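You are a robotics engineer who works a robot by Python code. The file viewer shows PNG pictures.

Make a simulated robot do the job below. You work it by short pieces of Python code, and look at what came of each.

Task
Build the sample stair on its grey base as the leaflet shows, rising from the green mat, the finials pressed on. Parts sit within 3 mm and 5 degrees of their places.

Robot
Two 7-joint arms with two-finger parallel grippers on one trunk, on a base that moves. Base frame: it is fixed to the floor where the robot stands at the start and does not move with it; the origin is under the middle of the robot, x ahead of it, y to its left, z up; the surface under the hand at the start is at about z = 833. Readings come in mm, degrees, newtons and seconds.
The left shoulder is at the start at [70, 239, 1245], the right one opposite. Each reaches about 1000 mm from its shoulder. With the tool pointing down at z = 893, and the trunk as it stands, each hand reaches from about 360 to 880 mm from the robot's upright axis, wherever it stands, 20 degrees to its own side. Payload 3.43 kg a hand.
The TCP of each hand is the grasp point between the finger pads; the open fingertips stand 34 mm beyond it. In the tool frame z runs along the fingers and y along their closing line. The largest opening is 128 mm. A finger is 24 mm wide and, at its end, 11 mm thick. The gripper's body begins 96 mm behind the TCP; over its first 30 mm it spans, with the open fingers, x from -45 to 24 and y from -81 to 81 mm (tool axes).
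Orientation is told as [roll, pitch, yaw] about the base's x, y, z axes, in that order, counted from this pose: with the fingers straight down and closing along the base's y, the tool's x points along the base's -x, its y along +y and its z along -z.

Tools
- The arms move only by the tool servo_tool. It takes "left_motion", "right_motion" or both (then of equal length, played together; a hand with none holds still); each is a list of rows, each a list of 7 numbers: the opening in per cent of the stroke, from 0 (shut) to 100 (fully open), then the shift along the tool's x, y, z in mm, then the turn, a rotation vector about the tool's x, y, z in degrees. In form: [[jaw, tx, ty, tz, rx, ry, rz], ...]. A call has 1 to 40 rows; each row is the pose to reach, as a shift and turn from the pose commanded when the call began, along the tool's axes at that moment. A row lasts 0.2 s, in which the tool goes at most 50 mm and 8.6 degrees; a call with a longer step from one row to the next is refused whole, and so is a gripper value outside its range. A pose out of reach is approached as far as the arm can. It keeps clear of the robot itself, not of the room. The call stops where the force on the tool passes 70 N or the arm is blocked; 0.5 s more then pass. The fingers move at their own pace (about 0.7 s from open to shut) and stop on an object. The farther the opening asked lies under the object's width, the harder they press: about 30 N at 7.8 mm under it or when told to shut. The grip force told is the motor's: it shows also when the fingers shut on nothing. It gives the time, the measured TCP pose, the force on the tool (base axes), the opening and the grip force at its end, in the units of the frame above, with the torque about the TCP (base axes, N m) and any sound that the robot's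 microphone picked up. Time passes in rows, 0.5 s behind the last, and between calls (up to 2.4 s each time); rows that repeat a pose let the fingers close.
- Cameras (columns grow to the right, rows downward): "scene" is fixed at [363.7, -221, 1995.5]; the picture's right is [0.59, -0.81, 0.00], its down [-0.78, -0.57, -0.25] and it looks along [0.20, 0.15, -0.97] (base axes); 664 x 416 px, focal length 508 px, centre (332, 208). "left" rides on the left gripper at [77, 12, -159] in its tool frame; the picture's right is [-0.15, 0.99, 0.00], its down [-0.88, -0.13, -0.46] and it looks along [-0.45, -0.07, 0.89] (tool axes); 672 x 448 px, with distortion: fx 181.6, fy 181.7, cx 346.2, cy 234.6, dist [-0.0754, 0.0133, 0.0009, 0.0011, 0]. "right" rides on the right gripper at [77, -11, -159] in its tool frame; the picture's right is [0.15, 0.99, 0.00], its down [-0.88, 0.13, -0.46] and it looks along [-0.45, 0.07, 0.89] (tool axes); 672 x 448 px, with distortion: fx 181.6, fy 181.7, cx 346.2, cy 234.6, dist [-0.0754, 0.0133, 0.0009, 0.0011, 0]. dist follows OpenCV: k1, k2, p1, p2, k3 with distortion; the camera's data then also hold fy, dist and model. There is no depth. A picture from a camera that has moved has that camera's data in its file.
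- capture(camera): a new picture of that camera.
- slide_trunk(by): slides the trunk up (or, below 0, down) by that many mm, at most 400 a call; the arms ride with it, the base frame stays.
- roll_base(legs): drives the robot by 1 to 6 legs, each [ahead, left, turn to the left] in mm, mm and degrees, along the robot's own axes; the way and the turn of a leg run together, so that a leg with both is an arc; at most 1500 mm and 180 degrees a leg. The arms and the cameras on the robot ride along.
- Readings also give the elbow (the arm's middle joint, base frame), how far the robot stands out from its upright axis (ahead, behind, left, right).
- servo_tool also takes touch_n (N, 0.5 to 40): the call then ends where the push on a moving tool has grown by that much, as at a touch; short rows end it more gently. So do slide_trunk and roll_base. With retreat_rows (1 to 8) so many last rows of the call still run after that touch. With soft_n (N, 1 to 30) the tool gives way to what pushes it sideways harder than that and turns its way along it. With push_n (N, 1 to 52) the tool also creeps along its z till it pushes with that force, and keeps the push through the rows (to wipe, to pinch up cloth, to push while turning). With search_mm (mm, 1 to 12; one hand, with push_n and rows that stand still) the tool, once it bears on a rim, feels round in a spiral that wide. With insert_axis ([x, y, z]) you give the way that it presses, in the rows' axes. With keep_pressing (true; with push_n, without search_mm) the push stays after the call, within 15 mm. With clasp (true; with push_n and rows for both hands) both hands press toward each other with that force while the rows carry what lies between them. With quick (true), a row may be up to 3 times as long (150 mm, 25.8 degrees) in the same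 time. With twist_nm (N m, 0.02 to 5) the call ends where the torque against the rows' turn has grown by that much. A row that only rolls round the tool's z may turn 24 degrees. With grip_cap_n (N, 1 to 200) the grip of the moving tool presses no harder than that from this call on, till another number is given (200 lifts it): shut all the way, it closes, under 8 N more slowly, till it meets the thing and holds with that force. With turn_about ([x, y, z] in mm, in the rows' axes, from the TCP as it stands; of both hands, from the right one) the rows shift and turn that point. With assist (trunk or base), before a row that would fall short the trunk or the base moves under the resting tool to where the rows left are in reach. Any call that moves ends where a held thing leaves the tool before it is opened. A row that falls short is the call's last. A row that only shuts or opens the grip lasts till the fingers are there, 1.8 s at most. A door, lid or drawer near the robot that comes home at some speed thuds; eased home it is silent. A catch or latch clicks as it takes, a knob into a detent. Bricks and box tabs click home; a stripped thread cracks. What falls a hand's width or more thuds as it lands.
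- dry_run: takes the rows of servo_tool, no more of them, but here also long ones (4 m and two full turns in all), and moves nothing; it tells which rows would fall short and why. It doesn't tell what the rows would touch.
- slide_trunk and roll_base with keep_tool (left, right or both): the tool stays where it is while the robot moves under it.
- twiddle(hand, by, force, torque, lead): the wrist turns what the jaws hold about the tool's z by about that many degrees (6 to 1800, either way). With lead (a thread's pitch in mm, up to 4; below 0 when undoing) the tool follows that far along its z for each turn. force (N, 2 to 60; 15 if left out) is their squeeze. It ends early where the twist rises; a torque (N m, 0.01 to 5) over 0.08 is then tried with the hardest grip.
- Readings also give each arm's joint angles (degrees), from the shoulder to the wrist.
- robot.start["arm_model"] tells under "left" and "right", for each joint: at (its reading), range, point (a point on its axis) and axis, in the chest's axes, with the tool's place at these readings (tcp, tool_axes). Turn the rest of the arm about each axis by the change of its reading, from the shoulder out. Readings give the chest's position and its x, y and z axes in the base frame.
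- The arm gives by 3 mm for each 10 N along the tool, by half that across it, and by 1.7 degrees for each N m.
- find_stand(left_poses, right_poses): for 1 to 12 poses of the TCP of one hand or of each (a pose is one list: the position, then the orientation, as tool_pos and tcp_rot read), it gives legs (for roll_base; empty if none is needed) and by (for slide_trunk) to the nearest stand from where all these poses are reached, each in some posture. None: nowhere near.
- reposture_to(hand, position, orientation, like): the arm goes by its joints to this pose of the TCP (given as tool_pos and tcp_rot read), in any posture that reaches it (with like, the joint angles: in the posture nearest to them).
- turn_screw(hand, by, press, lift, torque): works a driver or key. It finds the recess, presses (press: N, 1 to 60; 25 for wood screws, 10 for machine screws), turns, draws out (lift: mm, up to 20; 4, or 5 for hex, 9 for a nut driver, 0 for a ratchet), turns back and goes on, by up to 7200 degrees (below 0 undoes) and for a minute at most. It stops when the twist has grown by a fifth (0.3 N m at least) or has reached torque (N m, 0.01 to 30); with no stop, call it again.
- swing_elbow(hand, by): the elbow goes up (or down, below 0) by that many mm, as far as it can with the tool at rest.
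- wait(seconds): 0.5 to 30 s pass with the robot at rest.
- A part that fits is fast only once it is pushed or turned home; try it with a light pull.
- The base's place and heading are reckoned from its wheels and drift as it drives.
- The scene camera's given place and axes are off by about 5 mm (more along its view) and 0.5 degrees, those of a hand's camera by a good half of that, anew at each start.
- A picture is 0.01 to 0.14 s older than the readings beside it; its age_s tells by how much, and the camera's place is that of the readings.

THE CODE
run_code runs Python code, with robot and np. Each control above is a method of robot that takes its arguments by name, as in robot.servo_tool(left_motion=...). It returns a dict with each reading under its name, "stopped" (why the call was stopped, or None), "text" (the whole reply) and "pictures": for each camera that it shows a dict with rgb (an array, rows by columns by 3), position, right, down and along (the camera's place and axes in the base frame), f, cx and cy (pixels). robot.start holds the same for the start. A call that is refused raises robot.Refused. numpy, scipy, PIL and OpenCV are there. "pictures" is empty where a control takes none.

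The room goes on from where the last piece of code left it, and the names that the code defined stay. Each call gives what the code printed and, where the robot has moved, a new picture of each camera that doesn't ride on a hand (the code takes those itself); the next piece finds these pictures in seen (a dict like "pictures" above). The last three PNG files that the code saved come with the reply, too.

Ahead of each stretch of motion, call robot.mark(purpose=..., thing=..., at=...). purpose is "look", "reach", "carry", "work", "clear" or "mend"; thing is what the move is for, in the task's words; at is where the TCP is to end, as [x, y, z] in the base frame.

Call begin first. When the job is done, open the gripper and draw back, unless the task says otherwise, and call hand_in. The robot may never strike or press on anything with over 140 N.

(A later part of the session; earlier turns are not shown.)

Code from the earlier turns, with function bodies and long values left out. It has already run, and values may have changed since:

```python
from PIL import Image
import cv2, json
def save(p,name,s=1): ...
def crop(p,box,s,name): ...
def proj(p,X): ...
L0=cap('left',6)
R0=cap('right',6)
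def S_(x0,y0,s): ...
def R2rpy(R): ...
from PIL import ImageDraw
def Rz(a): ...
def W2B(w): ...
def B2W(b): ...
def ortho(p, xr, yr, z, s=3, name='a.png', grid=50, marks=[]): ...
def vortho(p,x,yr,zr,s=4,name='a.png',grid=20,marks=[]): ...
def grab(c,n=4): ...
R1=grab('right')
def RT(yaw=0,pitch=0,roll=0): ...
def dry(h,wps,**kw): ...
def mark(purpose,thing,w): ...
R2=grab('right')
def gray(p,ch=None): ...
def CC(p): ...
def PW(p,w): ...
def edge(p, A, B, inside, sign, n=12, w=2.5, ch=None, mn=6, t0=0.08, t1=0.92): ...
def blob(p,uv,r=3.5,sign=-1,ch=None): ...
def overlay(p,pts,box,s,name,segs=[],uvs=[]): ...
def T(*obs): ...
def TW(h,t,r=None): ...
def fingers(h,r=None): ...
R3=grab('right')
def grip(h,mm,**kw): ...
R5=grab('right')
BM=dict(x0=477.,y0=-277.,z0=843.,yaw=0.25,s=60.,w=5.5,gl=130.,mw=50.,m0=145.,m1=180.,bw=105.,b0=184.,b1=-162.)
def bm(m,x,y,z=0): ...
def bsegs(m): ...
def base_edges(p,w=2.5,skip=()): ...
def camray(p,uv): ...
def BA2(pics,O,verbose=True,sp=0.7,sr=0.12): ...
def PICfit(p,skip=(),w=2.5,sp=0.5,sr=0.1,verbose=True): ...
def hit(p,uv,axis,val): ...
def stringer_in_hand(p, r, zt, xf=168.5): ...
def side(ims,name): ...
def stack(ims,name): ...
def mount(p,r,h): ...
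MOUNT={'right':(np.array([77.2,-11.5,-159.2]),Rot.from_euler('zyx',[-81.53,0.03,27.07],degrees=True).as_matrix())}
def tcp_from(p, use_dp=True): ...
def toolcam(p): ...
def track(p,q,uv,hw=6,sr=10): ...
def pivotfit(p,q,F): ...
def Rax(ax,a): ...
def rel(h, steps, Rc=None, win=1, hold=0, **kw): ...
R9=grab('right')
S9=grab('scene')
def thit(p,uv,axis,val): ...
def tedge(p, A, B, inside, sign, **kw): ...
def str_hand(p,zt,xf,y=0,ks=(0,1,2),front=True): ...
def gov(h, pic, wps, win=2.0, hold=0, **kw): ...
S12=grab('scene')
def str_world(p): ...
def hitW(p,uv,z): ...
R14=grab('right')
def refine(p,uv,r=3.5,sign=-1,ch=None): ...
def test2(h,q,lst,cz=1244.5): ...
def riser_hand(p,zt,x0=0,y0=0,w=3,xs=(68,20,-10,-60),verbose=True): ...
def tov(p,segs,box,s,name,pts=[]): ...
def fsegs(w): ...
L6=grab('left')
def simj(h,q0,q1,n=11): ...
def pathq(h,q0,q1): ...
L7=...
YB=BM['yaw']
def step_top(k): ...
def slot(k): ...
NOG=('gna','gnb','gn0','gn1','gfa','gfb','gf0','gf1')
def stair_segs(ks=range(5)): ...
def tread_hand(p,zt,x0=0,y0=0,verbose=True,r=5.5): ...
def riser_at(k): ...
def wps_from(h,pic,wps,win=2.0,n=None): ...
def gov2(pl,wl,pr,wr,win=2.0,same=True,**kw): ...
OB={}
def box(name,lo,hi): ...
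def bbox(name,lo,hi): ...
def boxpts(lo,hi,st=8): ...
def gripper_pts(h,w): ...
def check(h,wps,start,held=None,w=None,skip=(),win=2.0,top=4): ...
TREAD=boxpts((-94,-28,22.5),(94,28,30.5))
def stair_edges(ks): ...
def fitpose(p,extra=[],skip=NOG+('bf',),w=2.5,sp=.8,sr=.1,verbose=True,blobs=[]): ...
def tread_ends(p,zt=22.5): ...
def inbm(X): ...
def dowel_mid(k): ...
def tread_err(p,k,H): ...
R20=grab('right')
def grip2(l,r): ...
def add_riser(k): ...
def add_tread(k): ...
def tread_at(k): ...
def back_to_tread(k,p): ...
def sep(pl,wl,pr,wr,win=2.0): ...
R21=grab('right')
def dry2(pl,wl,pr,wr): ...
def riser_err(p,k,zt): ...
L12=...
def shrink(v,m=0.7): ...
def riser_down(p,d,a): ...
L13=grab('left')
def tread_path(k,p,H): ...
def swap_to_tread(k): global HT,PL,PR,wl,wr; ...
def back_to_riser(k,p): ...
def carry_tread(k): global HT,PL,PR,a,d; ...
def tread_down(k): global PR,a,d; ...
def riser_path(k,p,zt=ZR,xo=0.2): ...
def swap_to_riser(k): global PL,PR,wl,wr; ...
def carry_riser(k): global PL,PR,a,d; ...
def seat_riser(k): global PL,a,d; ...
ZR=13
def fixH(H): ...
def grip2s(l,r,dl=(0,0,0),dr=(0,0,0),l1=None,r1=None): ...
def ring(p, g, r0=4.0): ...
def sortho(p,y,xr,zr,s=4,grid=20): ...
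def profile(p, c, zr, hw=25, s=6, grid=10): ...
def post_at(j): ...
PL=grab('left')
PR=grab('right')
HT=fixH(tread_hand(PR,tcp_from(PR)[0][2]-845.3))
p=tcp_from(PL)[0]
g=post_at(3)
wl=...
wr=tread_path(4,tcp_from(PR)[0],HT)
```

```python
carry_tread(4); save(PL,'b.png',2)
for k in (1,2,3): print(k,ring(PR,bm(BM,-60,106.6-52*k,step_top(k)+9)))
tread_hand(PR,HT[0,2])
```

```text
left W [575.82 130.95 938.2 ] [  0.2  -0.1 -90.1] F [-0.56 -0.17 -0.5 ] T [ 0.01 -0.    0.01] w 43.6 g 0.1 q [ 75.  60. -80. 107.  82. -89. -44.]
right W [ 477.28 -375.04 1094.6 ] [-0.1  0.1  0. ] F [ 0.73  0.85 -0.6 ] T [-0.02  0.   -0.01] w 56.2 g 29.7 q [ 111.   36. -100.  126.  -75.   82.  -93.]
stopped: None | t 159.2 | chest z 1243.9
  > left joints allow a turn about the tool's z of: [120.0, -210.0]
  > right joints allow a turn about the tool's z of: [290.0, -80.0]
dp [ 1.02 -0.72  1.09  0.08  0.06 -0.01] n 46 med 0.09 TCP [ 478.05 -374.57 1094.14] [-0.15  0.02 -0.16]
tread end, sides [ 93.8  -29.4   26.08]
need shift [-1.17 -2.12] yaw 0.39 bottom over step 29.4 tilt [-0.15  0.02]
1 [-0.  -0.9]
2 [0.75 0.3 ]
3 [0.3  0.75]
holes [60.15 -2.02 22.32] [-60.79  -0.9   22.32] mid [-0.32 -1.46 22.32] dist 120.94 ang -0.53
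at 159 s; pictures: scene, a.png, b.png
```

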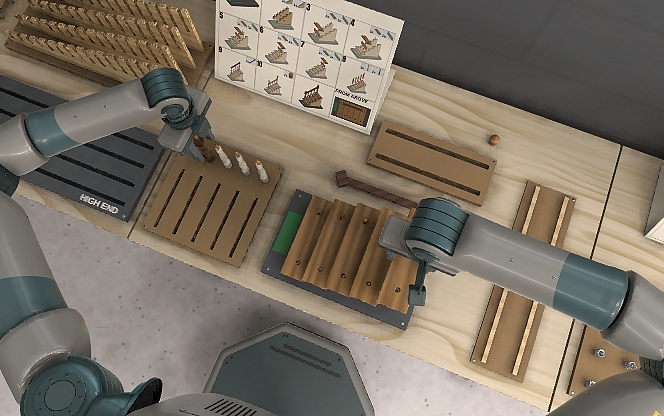

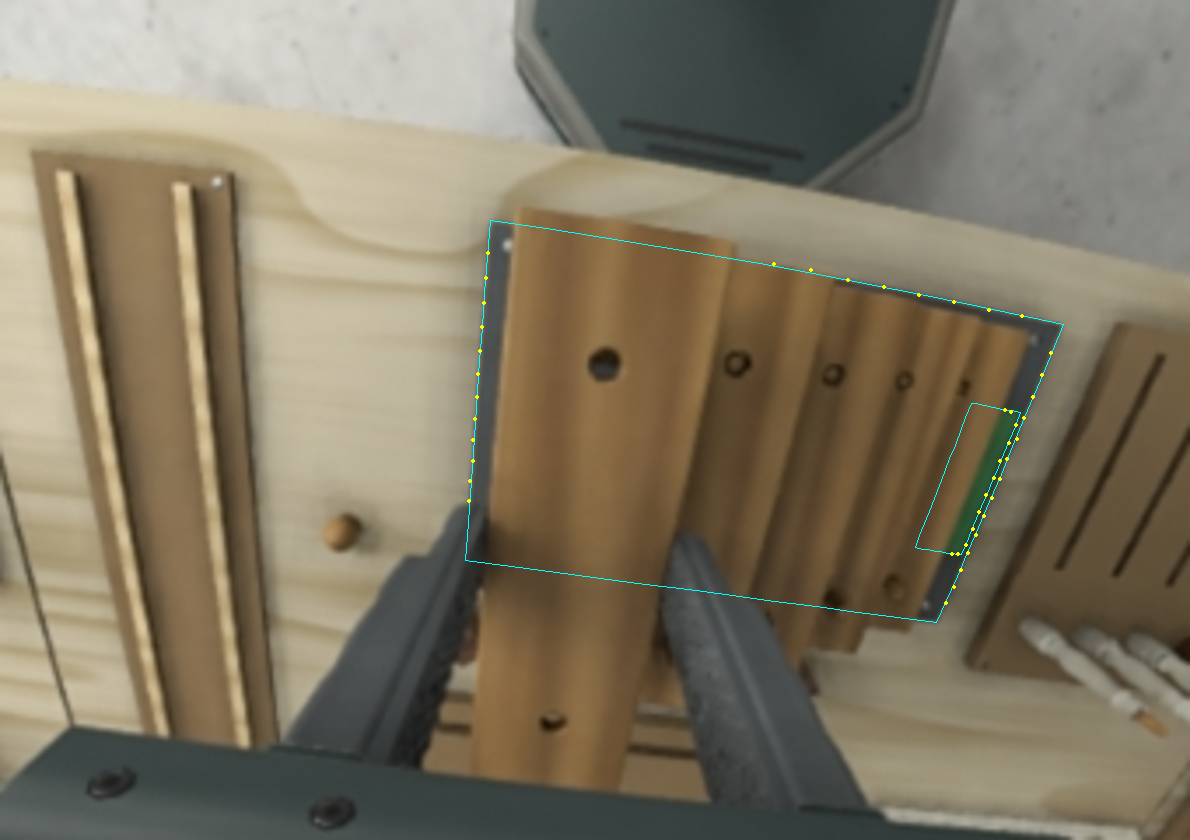

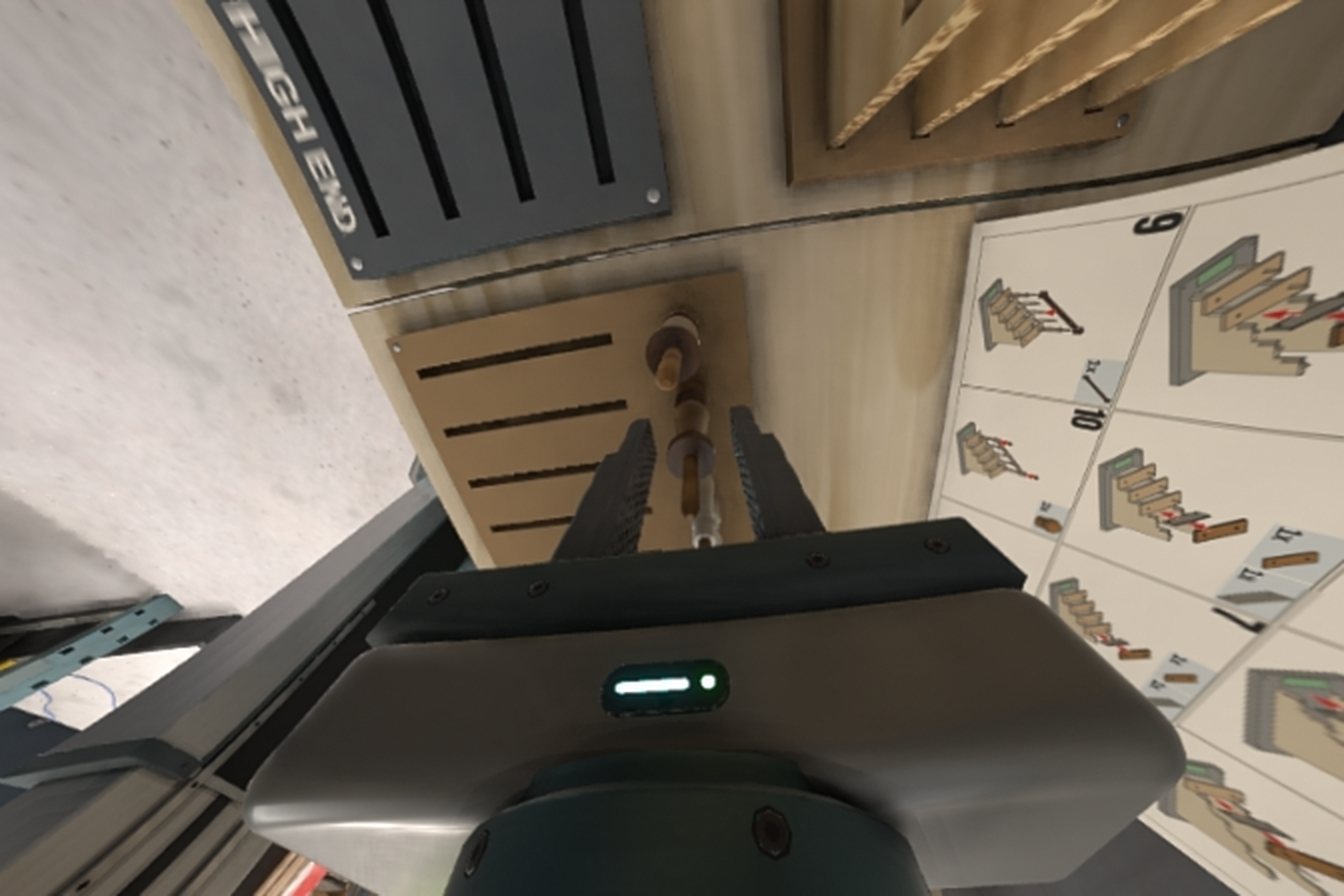

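```python
PLn=PL
HT=np.array([[59.6,-1.7,22.3],[-60.3,-0.65,22.3]]); d,a=tread_err(PR,4,HT); d=d+[0.1,0.3,0]
x,y=shrink(d); h=-d[2]-8; Rc=tcp_from(PR)[1]
rel('right',[((x,y,-1.2),Rax('z',a),0,1.2),((x,y,-(h-20)),None,0,2.5),((x,y,-(h-10)),None,0,4),((x,y,-(h+5)),None,0,2.8)],Rc=Rc,touch_n=6)
PR=grab('right'); fitpose(PR,[]); tread_ends(PR,HT[0,2]); d,a=tread_err(PR,4,HT); crop(PR,(200,80,500,300),3,'a.png')
crop(PLn,(305,140,385,290),9,'b.png')
```

```text
need shift [-1.02 -1.86] yaw 0.02 bottom over step 29.4 tilt [-0.15  0.02]
right W [ 477.88 -377.15 1067.  ] [-0.1  0.2  0. ] F [0.02 0.1  0.1 ] T [-0.01 -0.03  0.03] w 56.2 g 30.0 q [ 109.   36. -102.  127.  -79.   80.  -92.]
stopped: stopped in row 14 (right hand): the force on the tool changed by as much as was asked; the commanded pose now lies on the row's line, as far along as the tool got | t 162.5 | chest z 1245.5
  > right joints allow a turn about the tool's z of: [280.0, -80.0]
  > stopped in row 14 (right hand): the force on the tool changed by as much as was asked; the commanded pose now lies on the row's line, as far along as the tool got
dp [ 0.61 -0.85  1.43  0.09 -0.   -0.05] n 44 med 0.09 TCP [ 477.66 -376.58 1065.62] [-0.07  0.08 -0.05]
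tread end, sides [ 93.73 -29.39  26.25]
need shift [-0.61  0.11] yaw -0.10 bottom over step 0.9 tilt [-0.07  0.08]
at 162 s; pictures: scene, a.png, b.png
```

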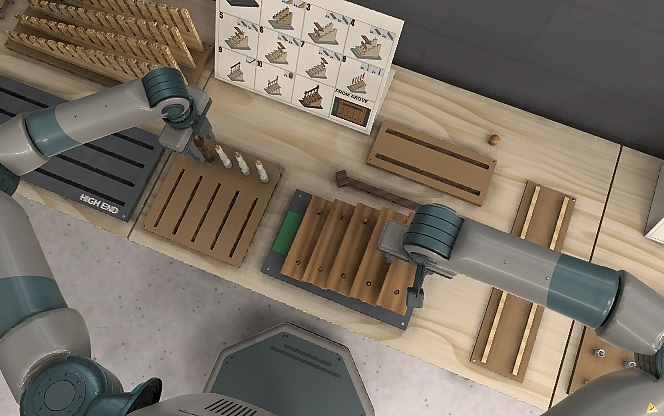

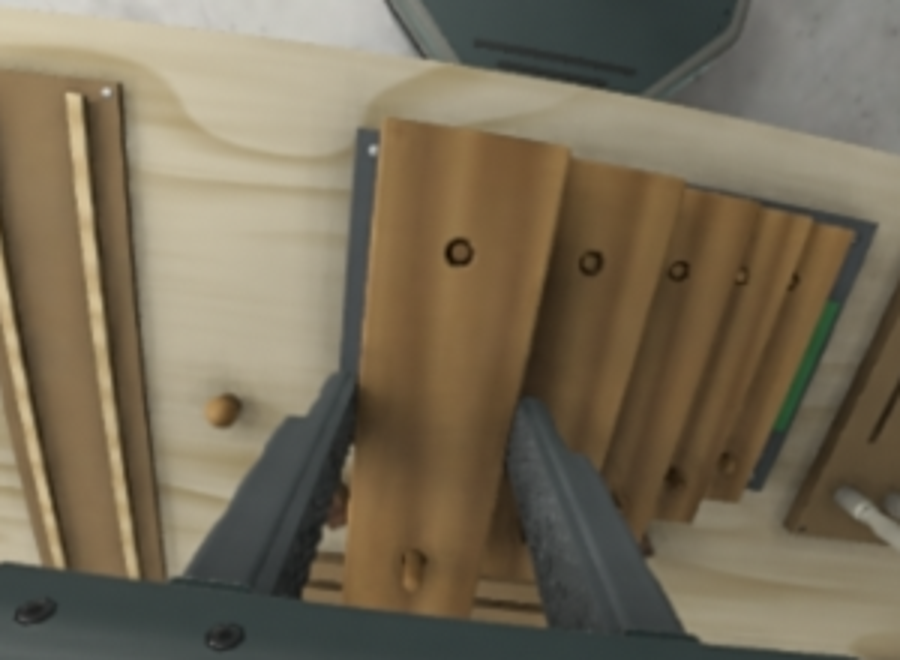

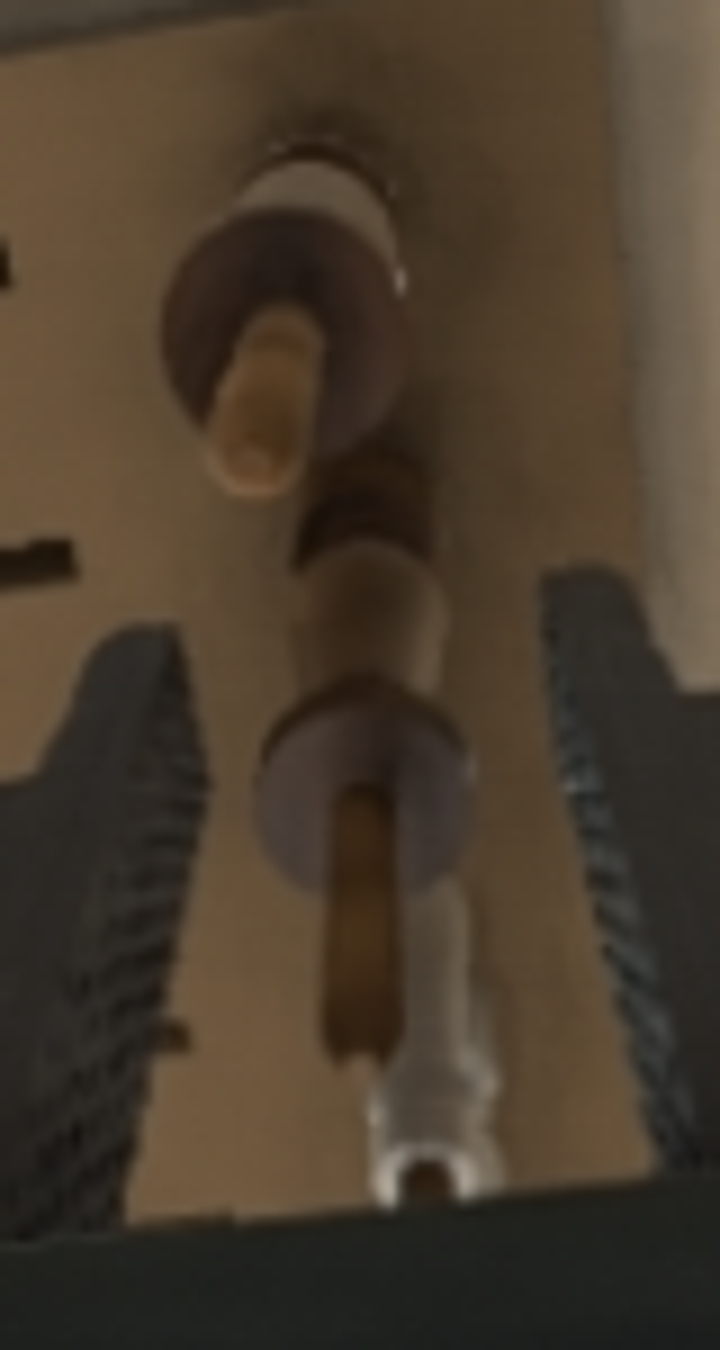

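```python
def circ(c,r,n=24,a0=0,a1=360):
    a=np.radians(np.linspace(a0,a1,n+1)); P_=np.array(c,float)+np.c_[r*np.cos(a),r*np.sin(a),0*a]; return list(zip(P_[:-1],P_[1:]))
pt,Rt=tcp_from(PLn); print(pt,R2rpy(Rt))
cn=S_(305,140,9)
for nm,uv,z in (('head',(366,797),951),('head2',(286,334),951),('tip2',(256,452),994),('headL',(254,800),950),('headR',(478,790),950),('footL',(297,540),850),('footR',(436,520),850),('foot front',(362,447),838)):
    t_=thit(PLn,cn(*uv),2,pt[2]-z); print(nm,t_,pt+Rt@t_)
h=thit(PLn,cn(366,797),2,pt[2]-951)
tov(PLn,circ(h,11)+circ(h+[0,0,113],10)+circ(h+[0,0,85],10)+circ(h+[0,0,-43],3.5)+circ(h+[48,0,0],11)+circ(h+[48,0,113],10)+fsegs(43.6),(305,140,385,290),9,'a.png')
```

```text
[576.34 128.73 939.21] [  0.23  -0.19 -89.99]
head [  7.21   0.14 -11.79] [576.43 135.98 950.98]
head2 [ 53.67  -0.4  -11.79] [575.88 182.44 950.82]
tip2 [ 53.14  -0.27 -54.79] [575.84 182.06 993.82]
headL [  8.02 -11.36 -10.79] [564.93 136.79 949.93]
headR [  5.92  11.51 -10.79] [587.81 134.7  950.03]
footL [  6.2  -11.71  89.21] [564.98 134.64 849.93]
footR [ 6.31 10.44 89.21] [587.13 134.75 850.02]
foot front [ 16.6    0.07 101.21] [576.81 145.   837.95]
at 162 s; pictures: a.png
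```

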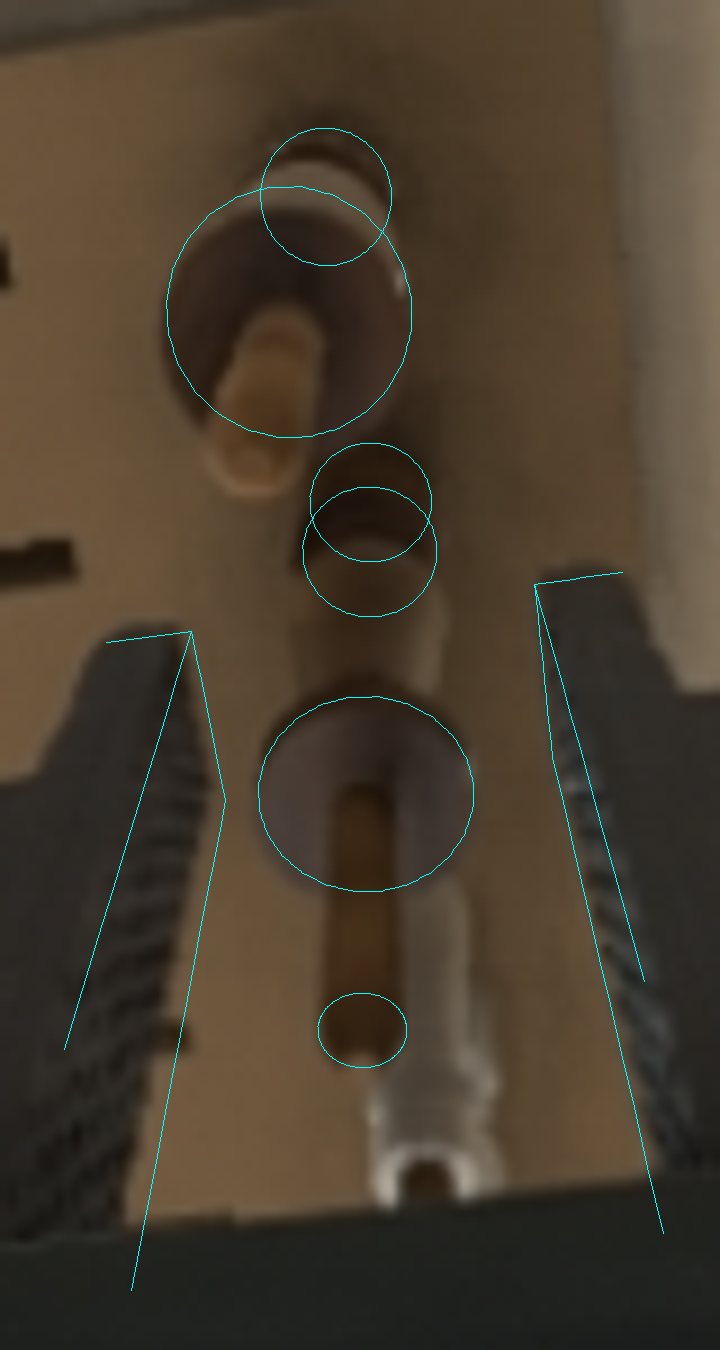

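```python
fitpose(R9,[],skip=('gna','gnb','gn0','gn1','bn','b0','m0','m1','mn','mf'))
stack([ortho(p,(610,675),(-475,-150),z,4.6,None,grid=20) for p,z in ((R2,848),(R9,848),(R5,848),(S9,848),(L7,848))],'a.png')
tq=dict(R2)
for nm,uv,z in (('dark L',(402/2,535/2),-96),('dark R',(975/2,598/2),-96)): print(nm,thit(R2,uv,2,z))
for nm,uv in (('dark top L',(328/2,605/2)),('dark top R',(1032/2,677/2))): print(nm,thit(R2,uv,0,24))
for nm,uv in (('grey L',(92/2,860/2)),('grey R',(1190/2,890/2))): print(nm,thit(R2,uv,0,24),thit(R2,uv,0,30))
print('fin2',*T((S12,494,140),(R2,398.5,221.5)),'fin1',*T((S12,472.5,260.5),(R14,985/2,250/2),(R3,506/2,498/2)))
```

```text
dp [-0.54 -0.25 -0.35  0.08 -0.07  0.02] n 56 med 0.09 TCP [ 801.61 -403.32 1074.61] [ -0.18   0.04 -89.57]
dark L [ 20.57 -67.44 -96.  ]
dark R [ 21.18  68.13 -96.  ]
dark top L [  24.    -63.82 -118.36]
dark top R [  24.     61.67 -119.01]
grey L [  24.    -58.93 -145.94] [  30.    -53.6  -147.18]
grey R [  24.     57.39 -145.03] [  30.     49.71 -146.37]
fin2 [ 875.75 -485.1   839.22] [ 0.4 -0.3 -0.3 -0.3] fin1 [ 575.83 -527.5   843.01] [-0.2 -0.3 -0.6 -0.1 -0.   0.4]
at 162 s; pictures: a.png
```

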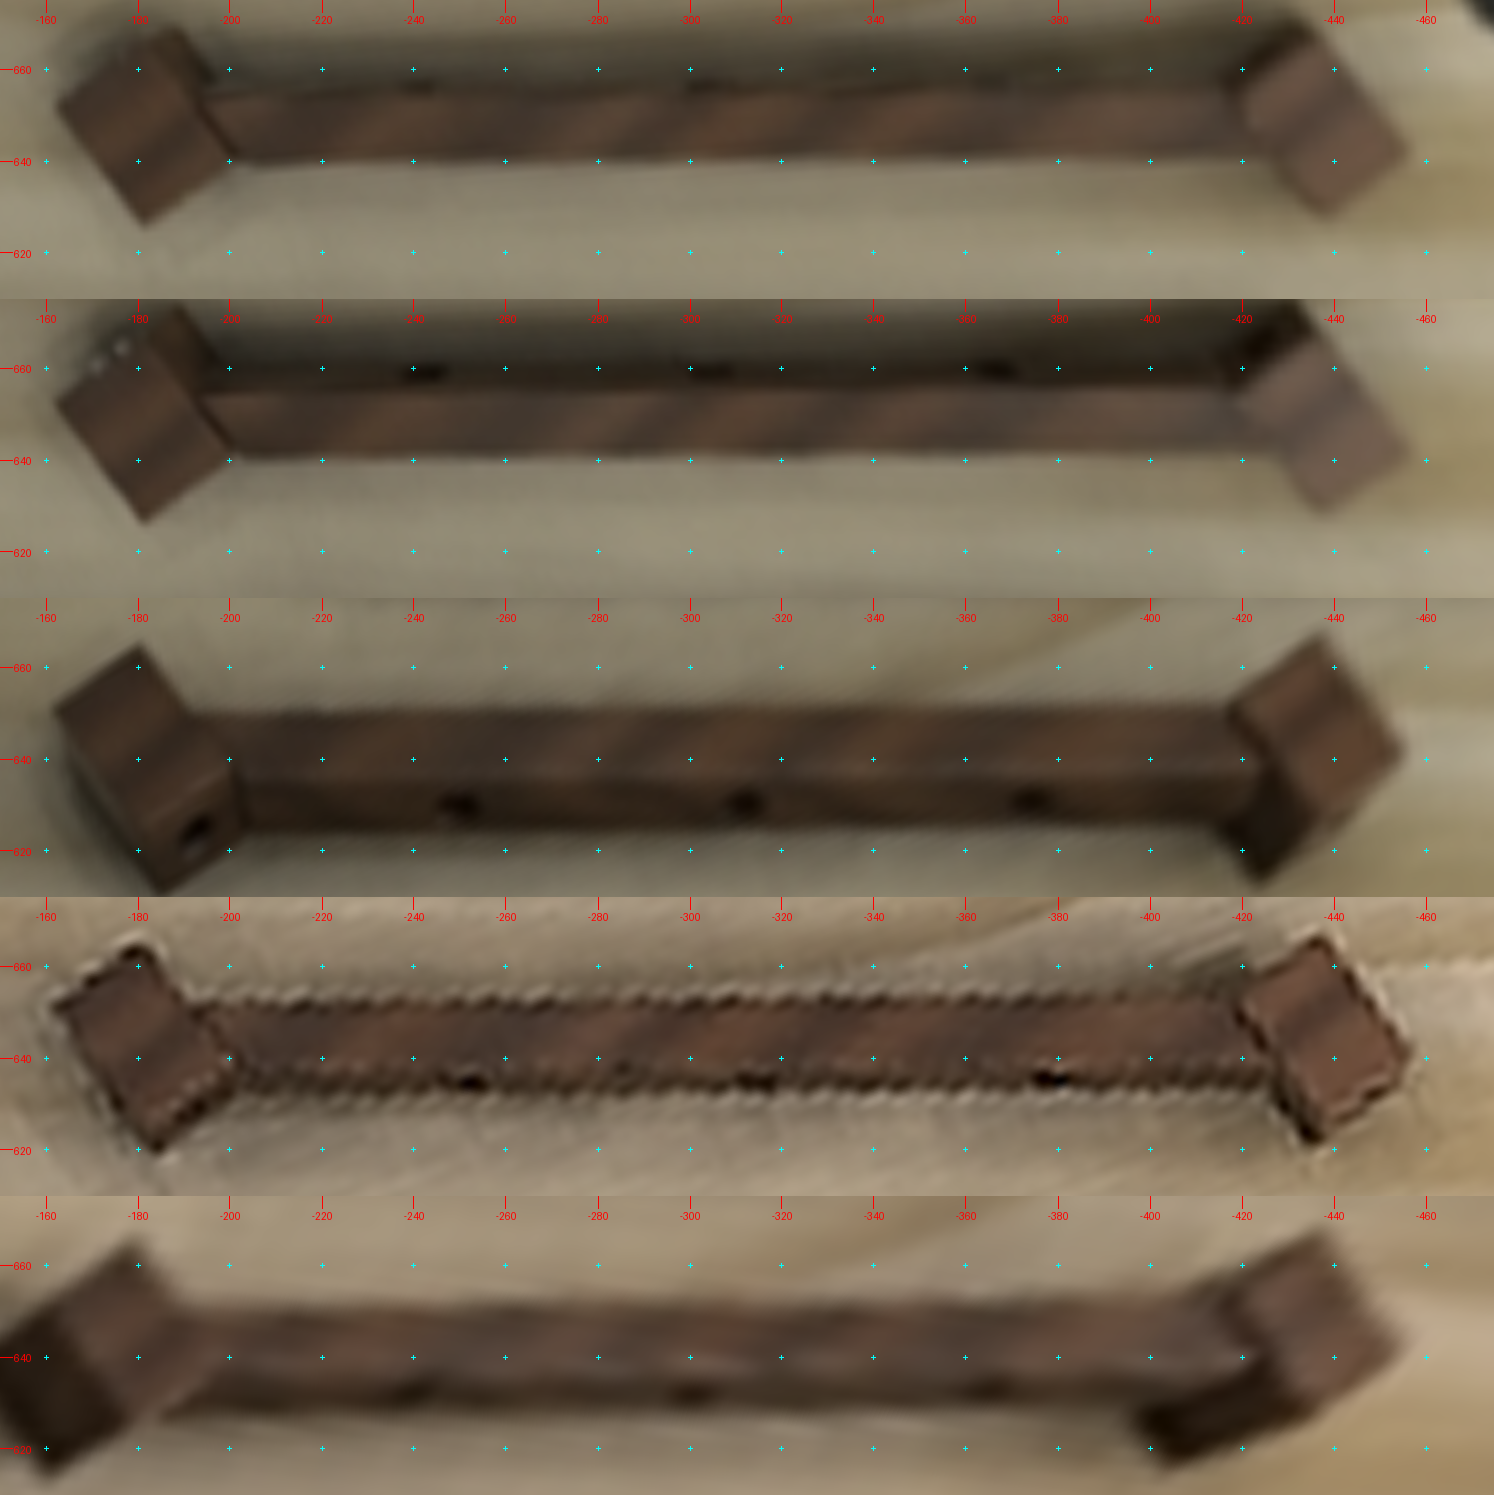

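```python
def gripper_pts(h,w):
    hw=max(69,w/2+18)
    P_=[boxpts((-45,-hw,-126),(24,hw,-96)),boxpts((-48,-68,-175),(36,68,-126),12),boxpts((-55,-55,-300),(55,55,-175),15),boxpts(MOUNT[h][0]-[18,20,30],MOUNT[h][0]+[22,20,8])]
    for s in (-1,1): P_+=[boxpts((-12,s*w/2,12),(12,s*(w/2+11),34)),boxpts((-13,s*w/2,-96),(13,s*(w/2+20),12))]
    return np.vstack(P_)
box('rail',(638,-457,824),(655,-161,845)); box('railb0',(625,-202,824),(667,-161,848)); box('railb1',(627,-457,824),(668,-417,848)); box('table',(322,-1500,700),(940,900,824))
mark('clear','tread 5',dowel_mid(4)+[0,0,75]); grip2s(0,70,dl=(0,4.3,-2),l1=34); add_tread(4)
PL=grab('left'); PR=grab('right'); fitpose(PR,[]); print(tcp_from(PL)[0])
tov(PL,circ([1.3,0,-10],11.3)+circ([1.3,0,100],11)+circ([1.3,0,-53],3.5),(305,140,385,290),7,'a.png')
```

```text
left W [575.92 133.4  934.6 ] [  0.   -0.4 -89.9] F [0.22 0.05 0.2 ] T [-0.07 -0.01 -0.04] w 21.9 g 30.3 q [ 75.  60. -81. 106.  82. -88. -44.]
right W [ 478.15 -376.91 1067.3 ] [ 0.  -0.3 -0.1] F [-0.2  -0.36  0.7 ] T [0.02 0.01 0.  ] w 70.2 g 0.0 q [ 109.   36. -102.  127.  -79.   80.  -91.]
stopped: None | t 163.7 | chest z 1245.6
  > left joints allow a turn about the tool's z of: [120.0, -220.0]
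  > right joints allow a turn about the tool's z of: [280.0, -80.0]
dp [ 0.69 -1.25  1.58  0.12 -0.04 -0.01] n 42 med 0.07 TCP [ 476.8  -376.32 1065.7 ] [ 0.04 -0.35 -0.07]
[576.45 133.37 935.44]
at 164 s; pictures: scene, a.png
```

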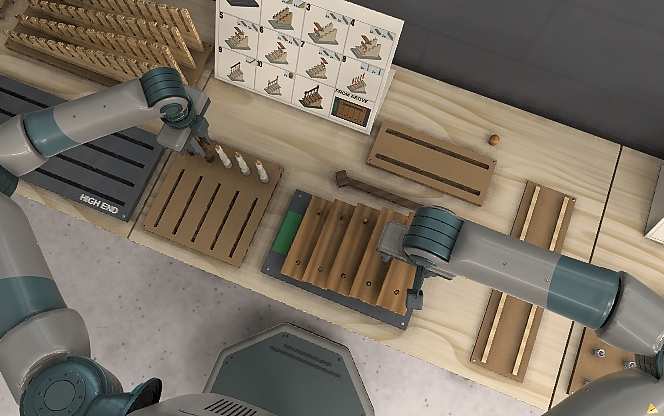

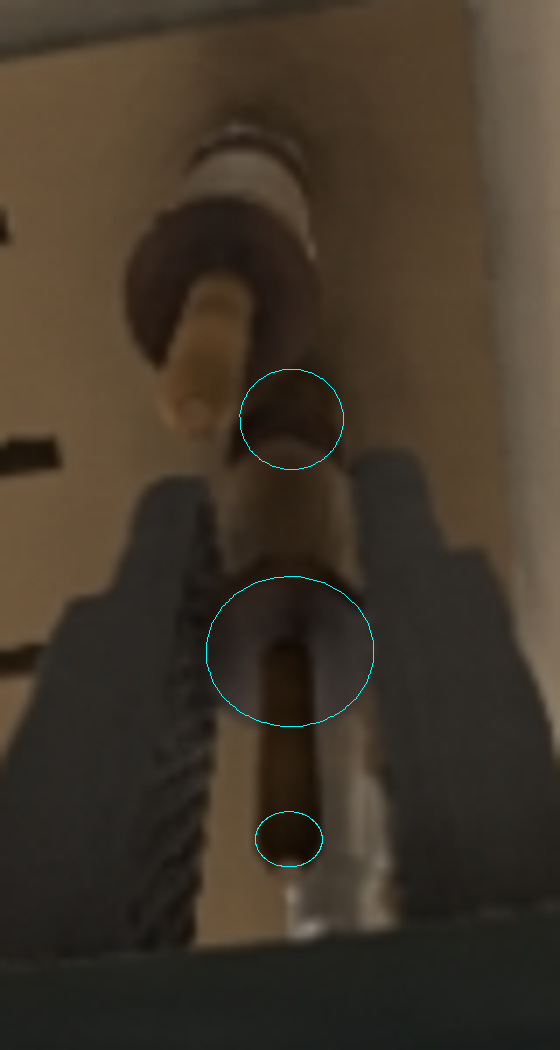

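```python
TT=9.0
def post_place(k): return bm(BM,60,106.6-52*k,step_top(k)+TT)
def cyl(r,z0,z1,c=(0,0)):
    a=np.linspace(0,2*np.pi,12,endpoint=False); return np.vstack([np.c_[c[0]+r*np.cos(a),c[1]+r*np.sin(a),np.full(12,z)] for z in np.linspace(z0,z1,max(2,int(abs(z1-z0)/6)))])
YP=-90+YB
def post_path(k,p,foot):
    g=post_place(k)+[-foot[1],-foot[0],foot[2]+17+5]
    w=[(p+[0,0,30],None,0,14)]
    if k==0: w+=[([522,p[1]-50,p[2]+65],RT(YP),0,35),([525,-110,g[2]+32],None,0,42)]
    else: w+=[([495,p[1]-50,p[2]+75],RT(YP),0,35),([480,-130,g[2]-20*k+45],None,0,42),([484,g[1]+8,g[2]+38],None,0,42)]
    return w+[(g+[0,0,30],None,0,30),(g,None,0,12)]
FOOT=np.array([1.3,0,97.5]); HELD=np.vstack([cyl(11,-13,97.5),cyl(3.5,-58,-13)])
OB.pop('postR3');OB.pop('pinR3')
wl=post_path(0,tcp_from(PL)[0],FOOT); p=tcp_from(PR)[0]
wr=[(p+[0,0,45],RT(YB),70,20),([520,-450,1150],None,60,40),([650,-620,1190],None,44,42)]
check('left',wl,tcp_from(PL),HELD,w=22,top=7,skip=('table',)); check('right',wr,tcp_from(PR),top=4); sep(PL,wl,PR,wr); dry2(PL,wl,PR,wr)
```

```text
16 rows; [(0.7, 4.5, ('hand', 'postR2')), (1.2, 4.75, ('hand', 'pinR2')), (6.1, 16.0, ('held', 'dow01')), (11.5, 16.0, ('held', 'tread1')), (11.8, 4.25, ('held', 'postR2')), (16.7, 14.5, ('held', 'str11')), (19.0, 4.25, ('held', 'pinR2'))]
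12 rows; [(5.0, 0.0, ('hand', 'tread4')), (19.6, 0.25, ('hand', 'riser4')), (26.2, 0.0, ('hand', 'tread3')), (38.0, 0.0, ('hand', 'riser3'))]
hand gap [387. 387. 383. 373. 363. 353. 337. 321. 304. 290. 280. 277. 288. 309. 323. 328.]
16 every row is in reach
at 164 s; pictures: scene
```

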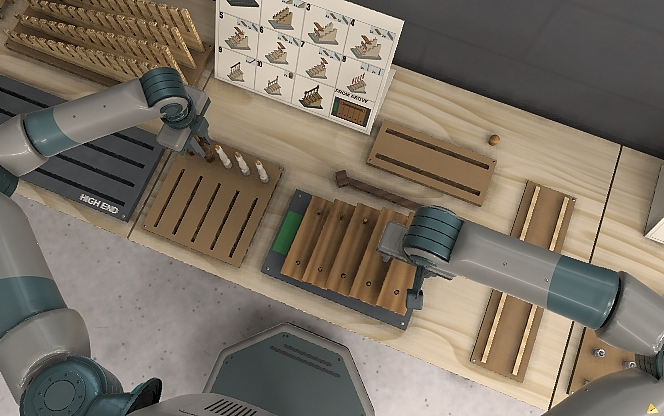

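```python
def post_path(k,p,foot):
    g=post_place(k)+[-foot[1],-foot[0],foot[2]+17+5]
    w=[(p+[0,0,30],None,0,14)]
    if k==0: w+=[([515,p[1]-8,p[2]+68],RT(YP),0,30),([522,-110,g[2]+32],None,0,42)]
    else: w+=[([500,p[1]-10,p[2]+75],RT(YP),0,30),([474,-130,g[2]-20*k+45],None,0,42),([478,g[1]+2,g[2]+38],None,0,42)]
    return w+[(g+[0,0,30],None,0,30),(g,None,0,12)]
wl=post_path(0,tcp_from(PL)[0],FOOT); check('left',wl,tcp_from(PL),HELD,w=22,top=5,skip=('table',))
mark('carry','lower newel',post_place(0)+[0,0,97.5]); PG=PL
gov2(PL,wl,PR,wr)
PL=grab('left',6); SS=grab('scene'); fitpose(PL,[]); save(PL,'b.png',2)
def tread_segs(ks):
    out=[]
    for k in ks:
        z=step_top(k)+TT; y=106.6-52*k; c=[bm(BM,-94,y+28,z),bm(BM,94,y+28,z),bm(BM,94,y-28,z),bm(BM,-94,y-28,z)]
        out+=[(c[i],c[(i+1)%4]) for i in range(4)]+circ(bm(BM,-60,y,z),4,12)+circ(bm(BM,60,y,z),4,12)+[(bm(BM,60,y,z),bm(BM,60,y,z+17))]
    return out
overlay(PL,[],(190,100,420,300),6,'a.png',segs=tread_segs(range(3))+[s[:2] for kk,s in bsegs(BM).items() if kk[0]!='g'],uvs=PL['uvs'])
```

```text
17 rows; [(6.1, 17.0, ('held', 'dow01')), (11.5, 17.0, ('held', 'tread1')), (16.7, 15.5, ('held', 'str11')), (22.0, 17.0, ('held', 'tread0')), (23.1, 1.25, ('hand', 'postR4'))]
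left W [ 535.49 -171.09 1011.3 ] [  0.    0.3 -90. ] F [-0.49 -0.29 -0.9 ] T [-0.01  0.    0.  ] w 21.9 g 28.8 q [ 84.  26. -81. 113.  87. -98.  -4.]
right W [ 653.19 -621.11 1190.  ] [-0.3  0.1  0.6] F [ 0.68 -0.17  0.7 ] T [ 0.04 -0.   -0.03] w 44.9 g 0.1 q [ 114.   50. -100.   85.  -76.  100. -145.]
stopped: None | t 168.3 | chest z 1244.4
  > left joints allow a turn about the tool's z of: [160.0, -170.0]
  > right joints allow a turn about the tool's z of: [330.0, -20.0]
dp [-0.01  2.09  1.07 -0.22  0.02 -0.04] n 32 med 0.06 TCP [ 534.75 -173.95 1012.53] [  0.     0.05 -89.93]
at 168 s; pictures: scene, b.png, a.png
```

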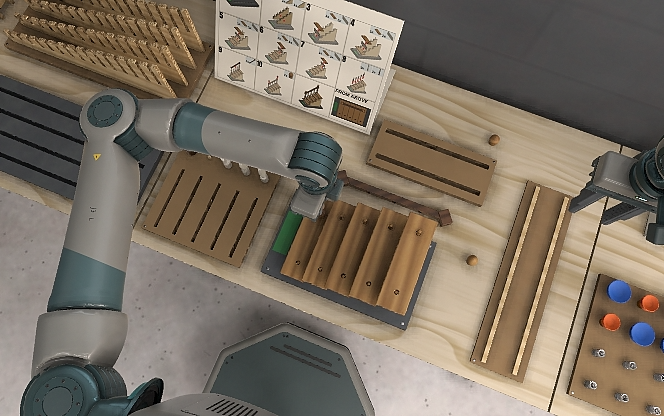

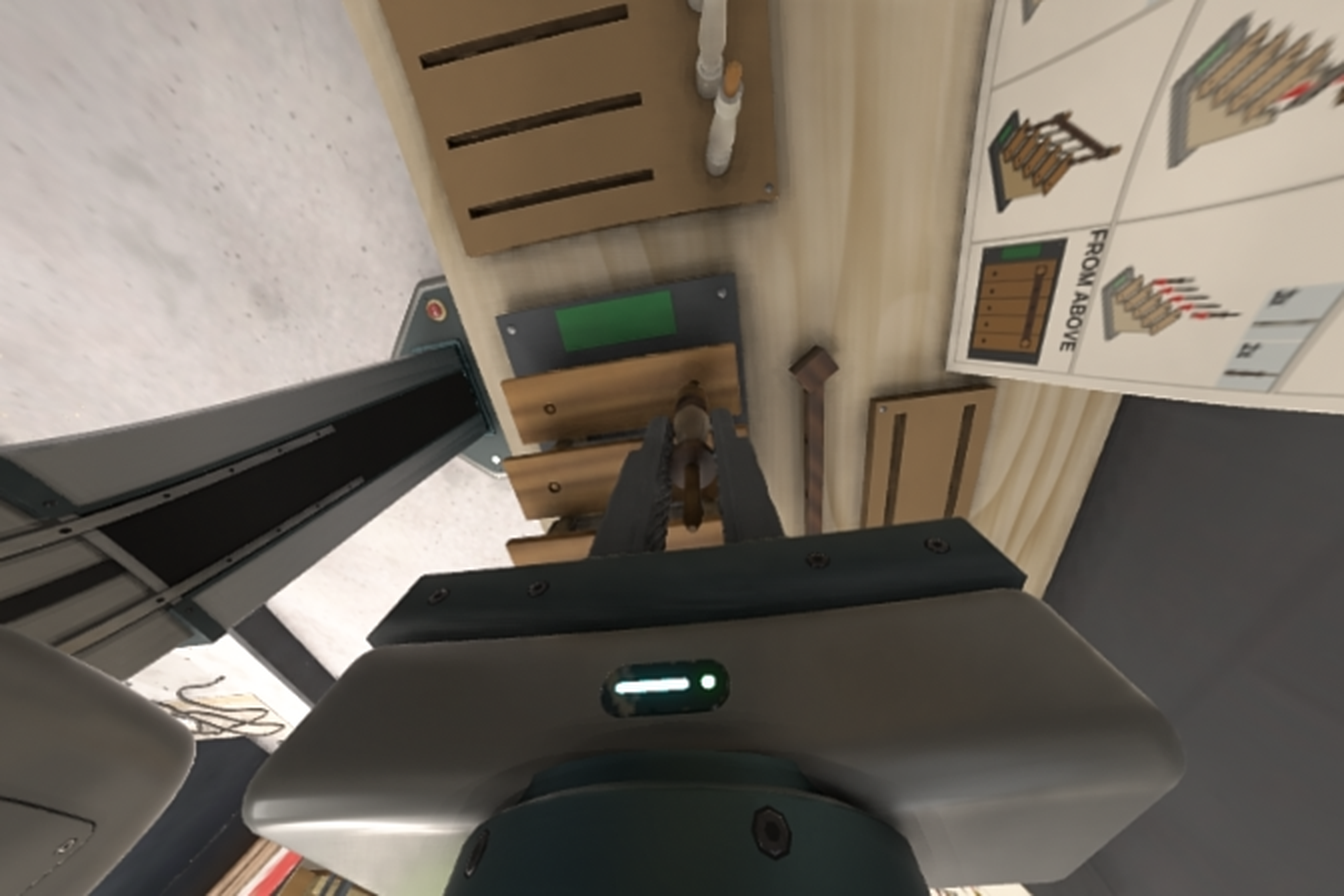

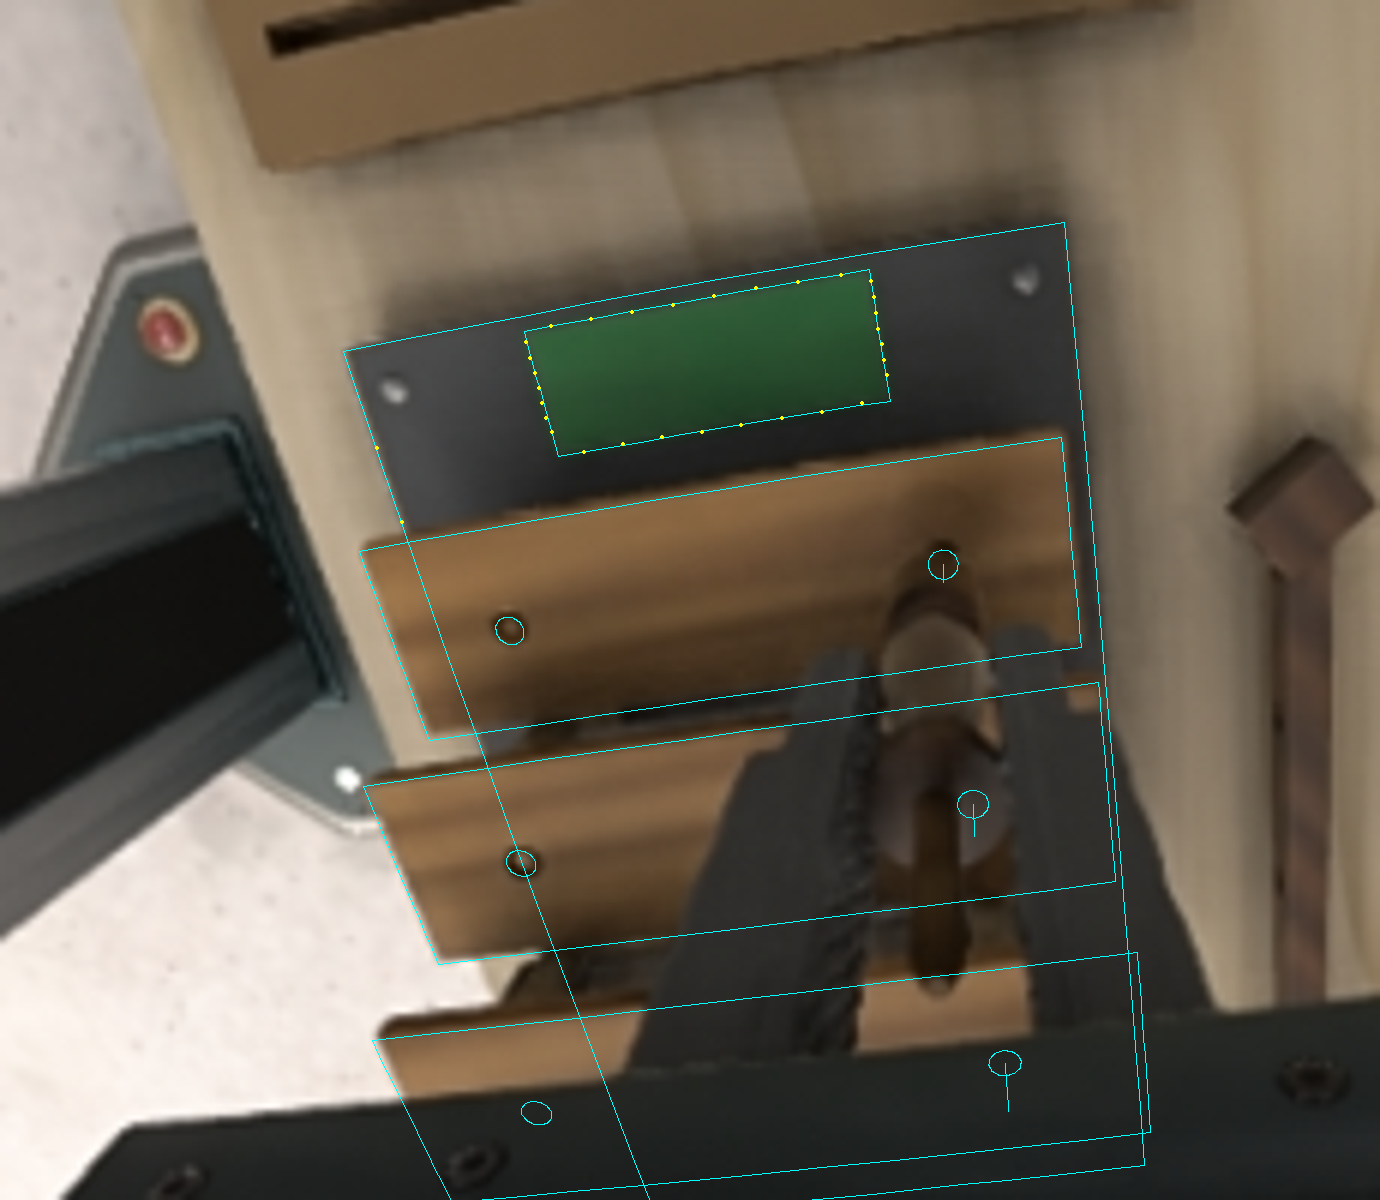

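```python
def enh(p,g=2.2):
    q=dict(p); q['rgb']=np.clip(p['rgb'].astype(float)*g,0,255).astype(np.uint8); return q
def post_ov(p,f,r=11,head=-12.5,box=(328,180,366,275),s=13,ov=True):
    return tov(enh(p),(circ(f,r)+circ([f[0],f[1],head],r if r>10 else 6)) if ov else [],box,s,None)
side([post_ov(PG,[1.3,-.5,97.5]),post_ov(PL,[1.3,-.5,97.5]),post_ov(PL,[1.3,-.5,97.5],ov=False)],'a.png')
for k in (0,1): print(k,ring(PL,bm(BM,-60,106.6-52*k,step_top(k)+9)))
```

```text
0 [0.45 0.75]
1 [0.9 0.3]
at 168 s; pictures: a.png
```

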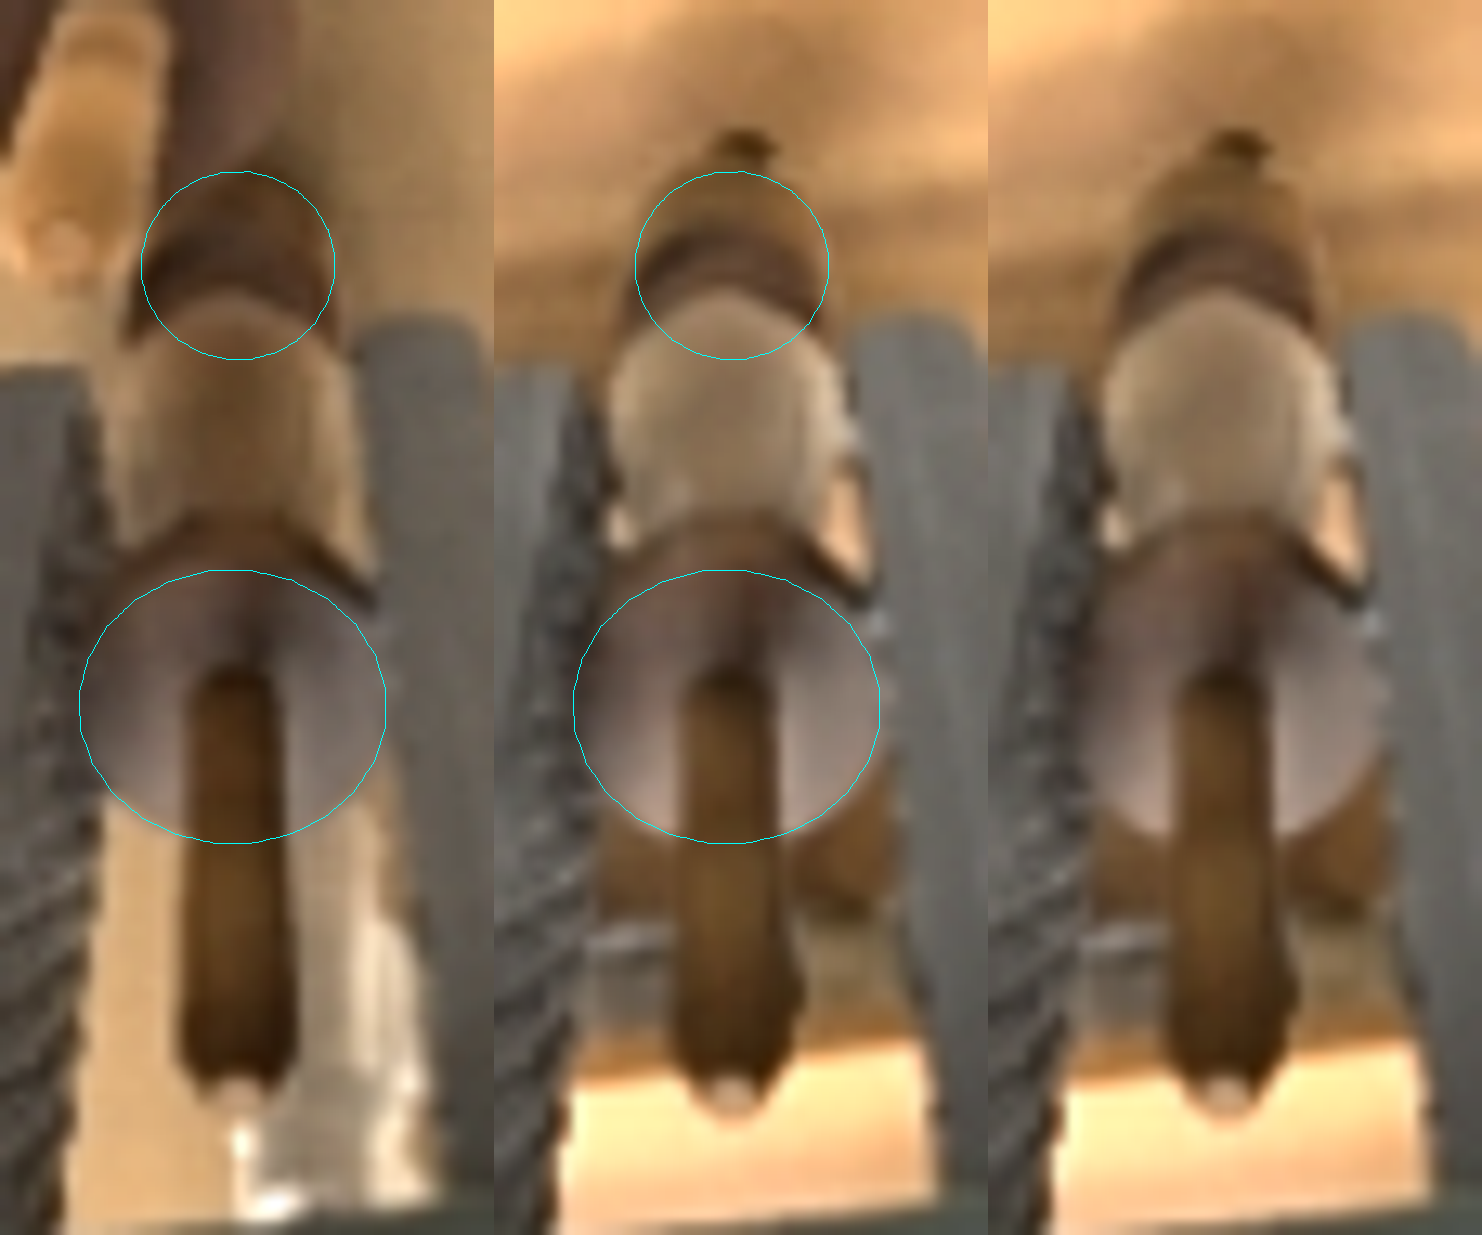

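```python
FOOT=np.array([2.4,-0.8,97.5])
def post_err(p,k,F,off=(0,0)):
    pt,Rt=tcp_from(p); f=pt+Rt@F; d=post_place(k)+[off[0],off[1],0]-f; print('foot',f,'need',d[:2],'over tread %.1f'%(-d[2]),'tilt',R2rpy(Rt)[:2]); return d
print('hole front rim',hit(PL,(347.3,189.85),2,post_place(0)[2])-post_place(0))
d=post_err(PL,0,FOOT,(.4,.5))
```

```text
hole front rim [1.09 6.73 0.  ]
foot [ 533.95 -171.47  915.03] need [2.52 2.67] over tread 23.6 tilt [0.   0.05]
at 168 s; pictures: none, as the robot has not moved
```

```python
ims=[]
for p in (L12,L13,R20,R21):
    uv=PW(p,post_place(0)+[0,0,5]); b=(int(uv[0])-14,int(uv[1])-14,int(uv[0])+14,int(uv[1])+14)
    ims.append(overlay(enh(p,1.7),[],b,13,None,segs=circ(post_place(0),4.3,16)+circ(post_place(0)+[0,0,14],3.6,16)))
ims2=[]
for k in range(1,5):
    uv=PW(SS,post_place(k)+[0,0,5]); b=(int(uv[0])-7,int(uv[1])-7,int(uv[0])+7,int(uv[1])+7)
    ims2.append(overlay(SS,[],b,26,None,segs=circ(post_place(k),4.3,16)+circ(post_place(k)+[0,0,14],3.6,16)))
side(ims,'t1.png'); side(ims2,'t2.png'); stack([Image.open('t1.png'),Image.open('t2.png')],'a.png')
import os; os.remove('t1.png'); os.remove('t2.png')
```

```text
at 168 s; pictures: a.png
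```

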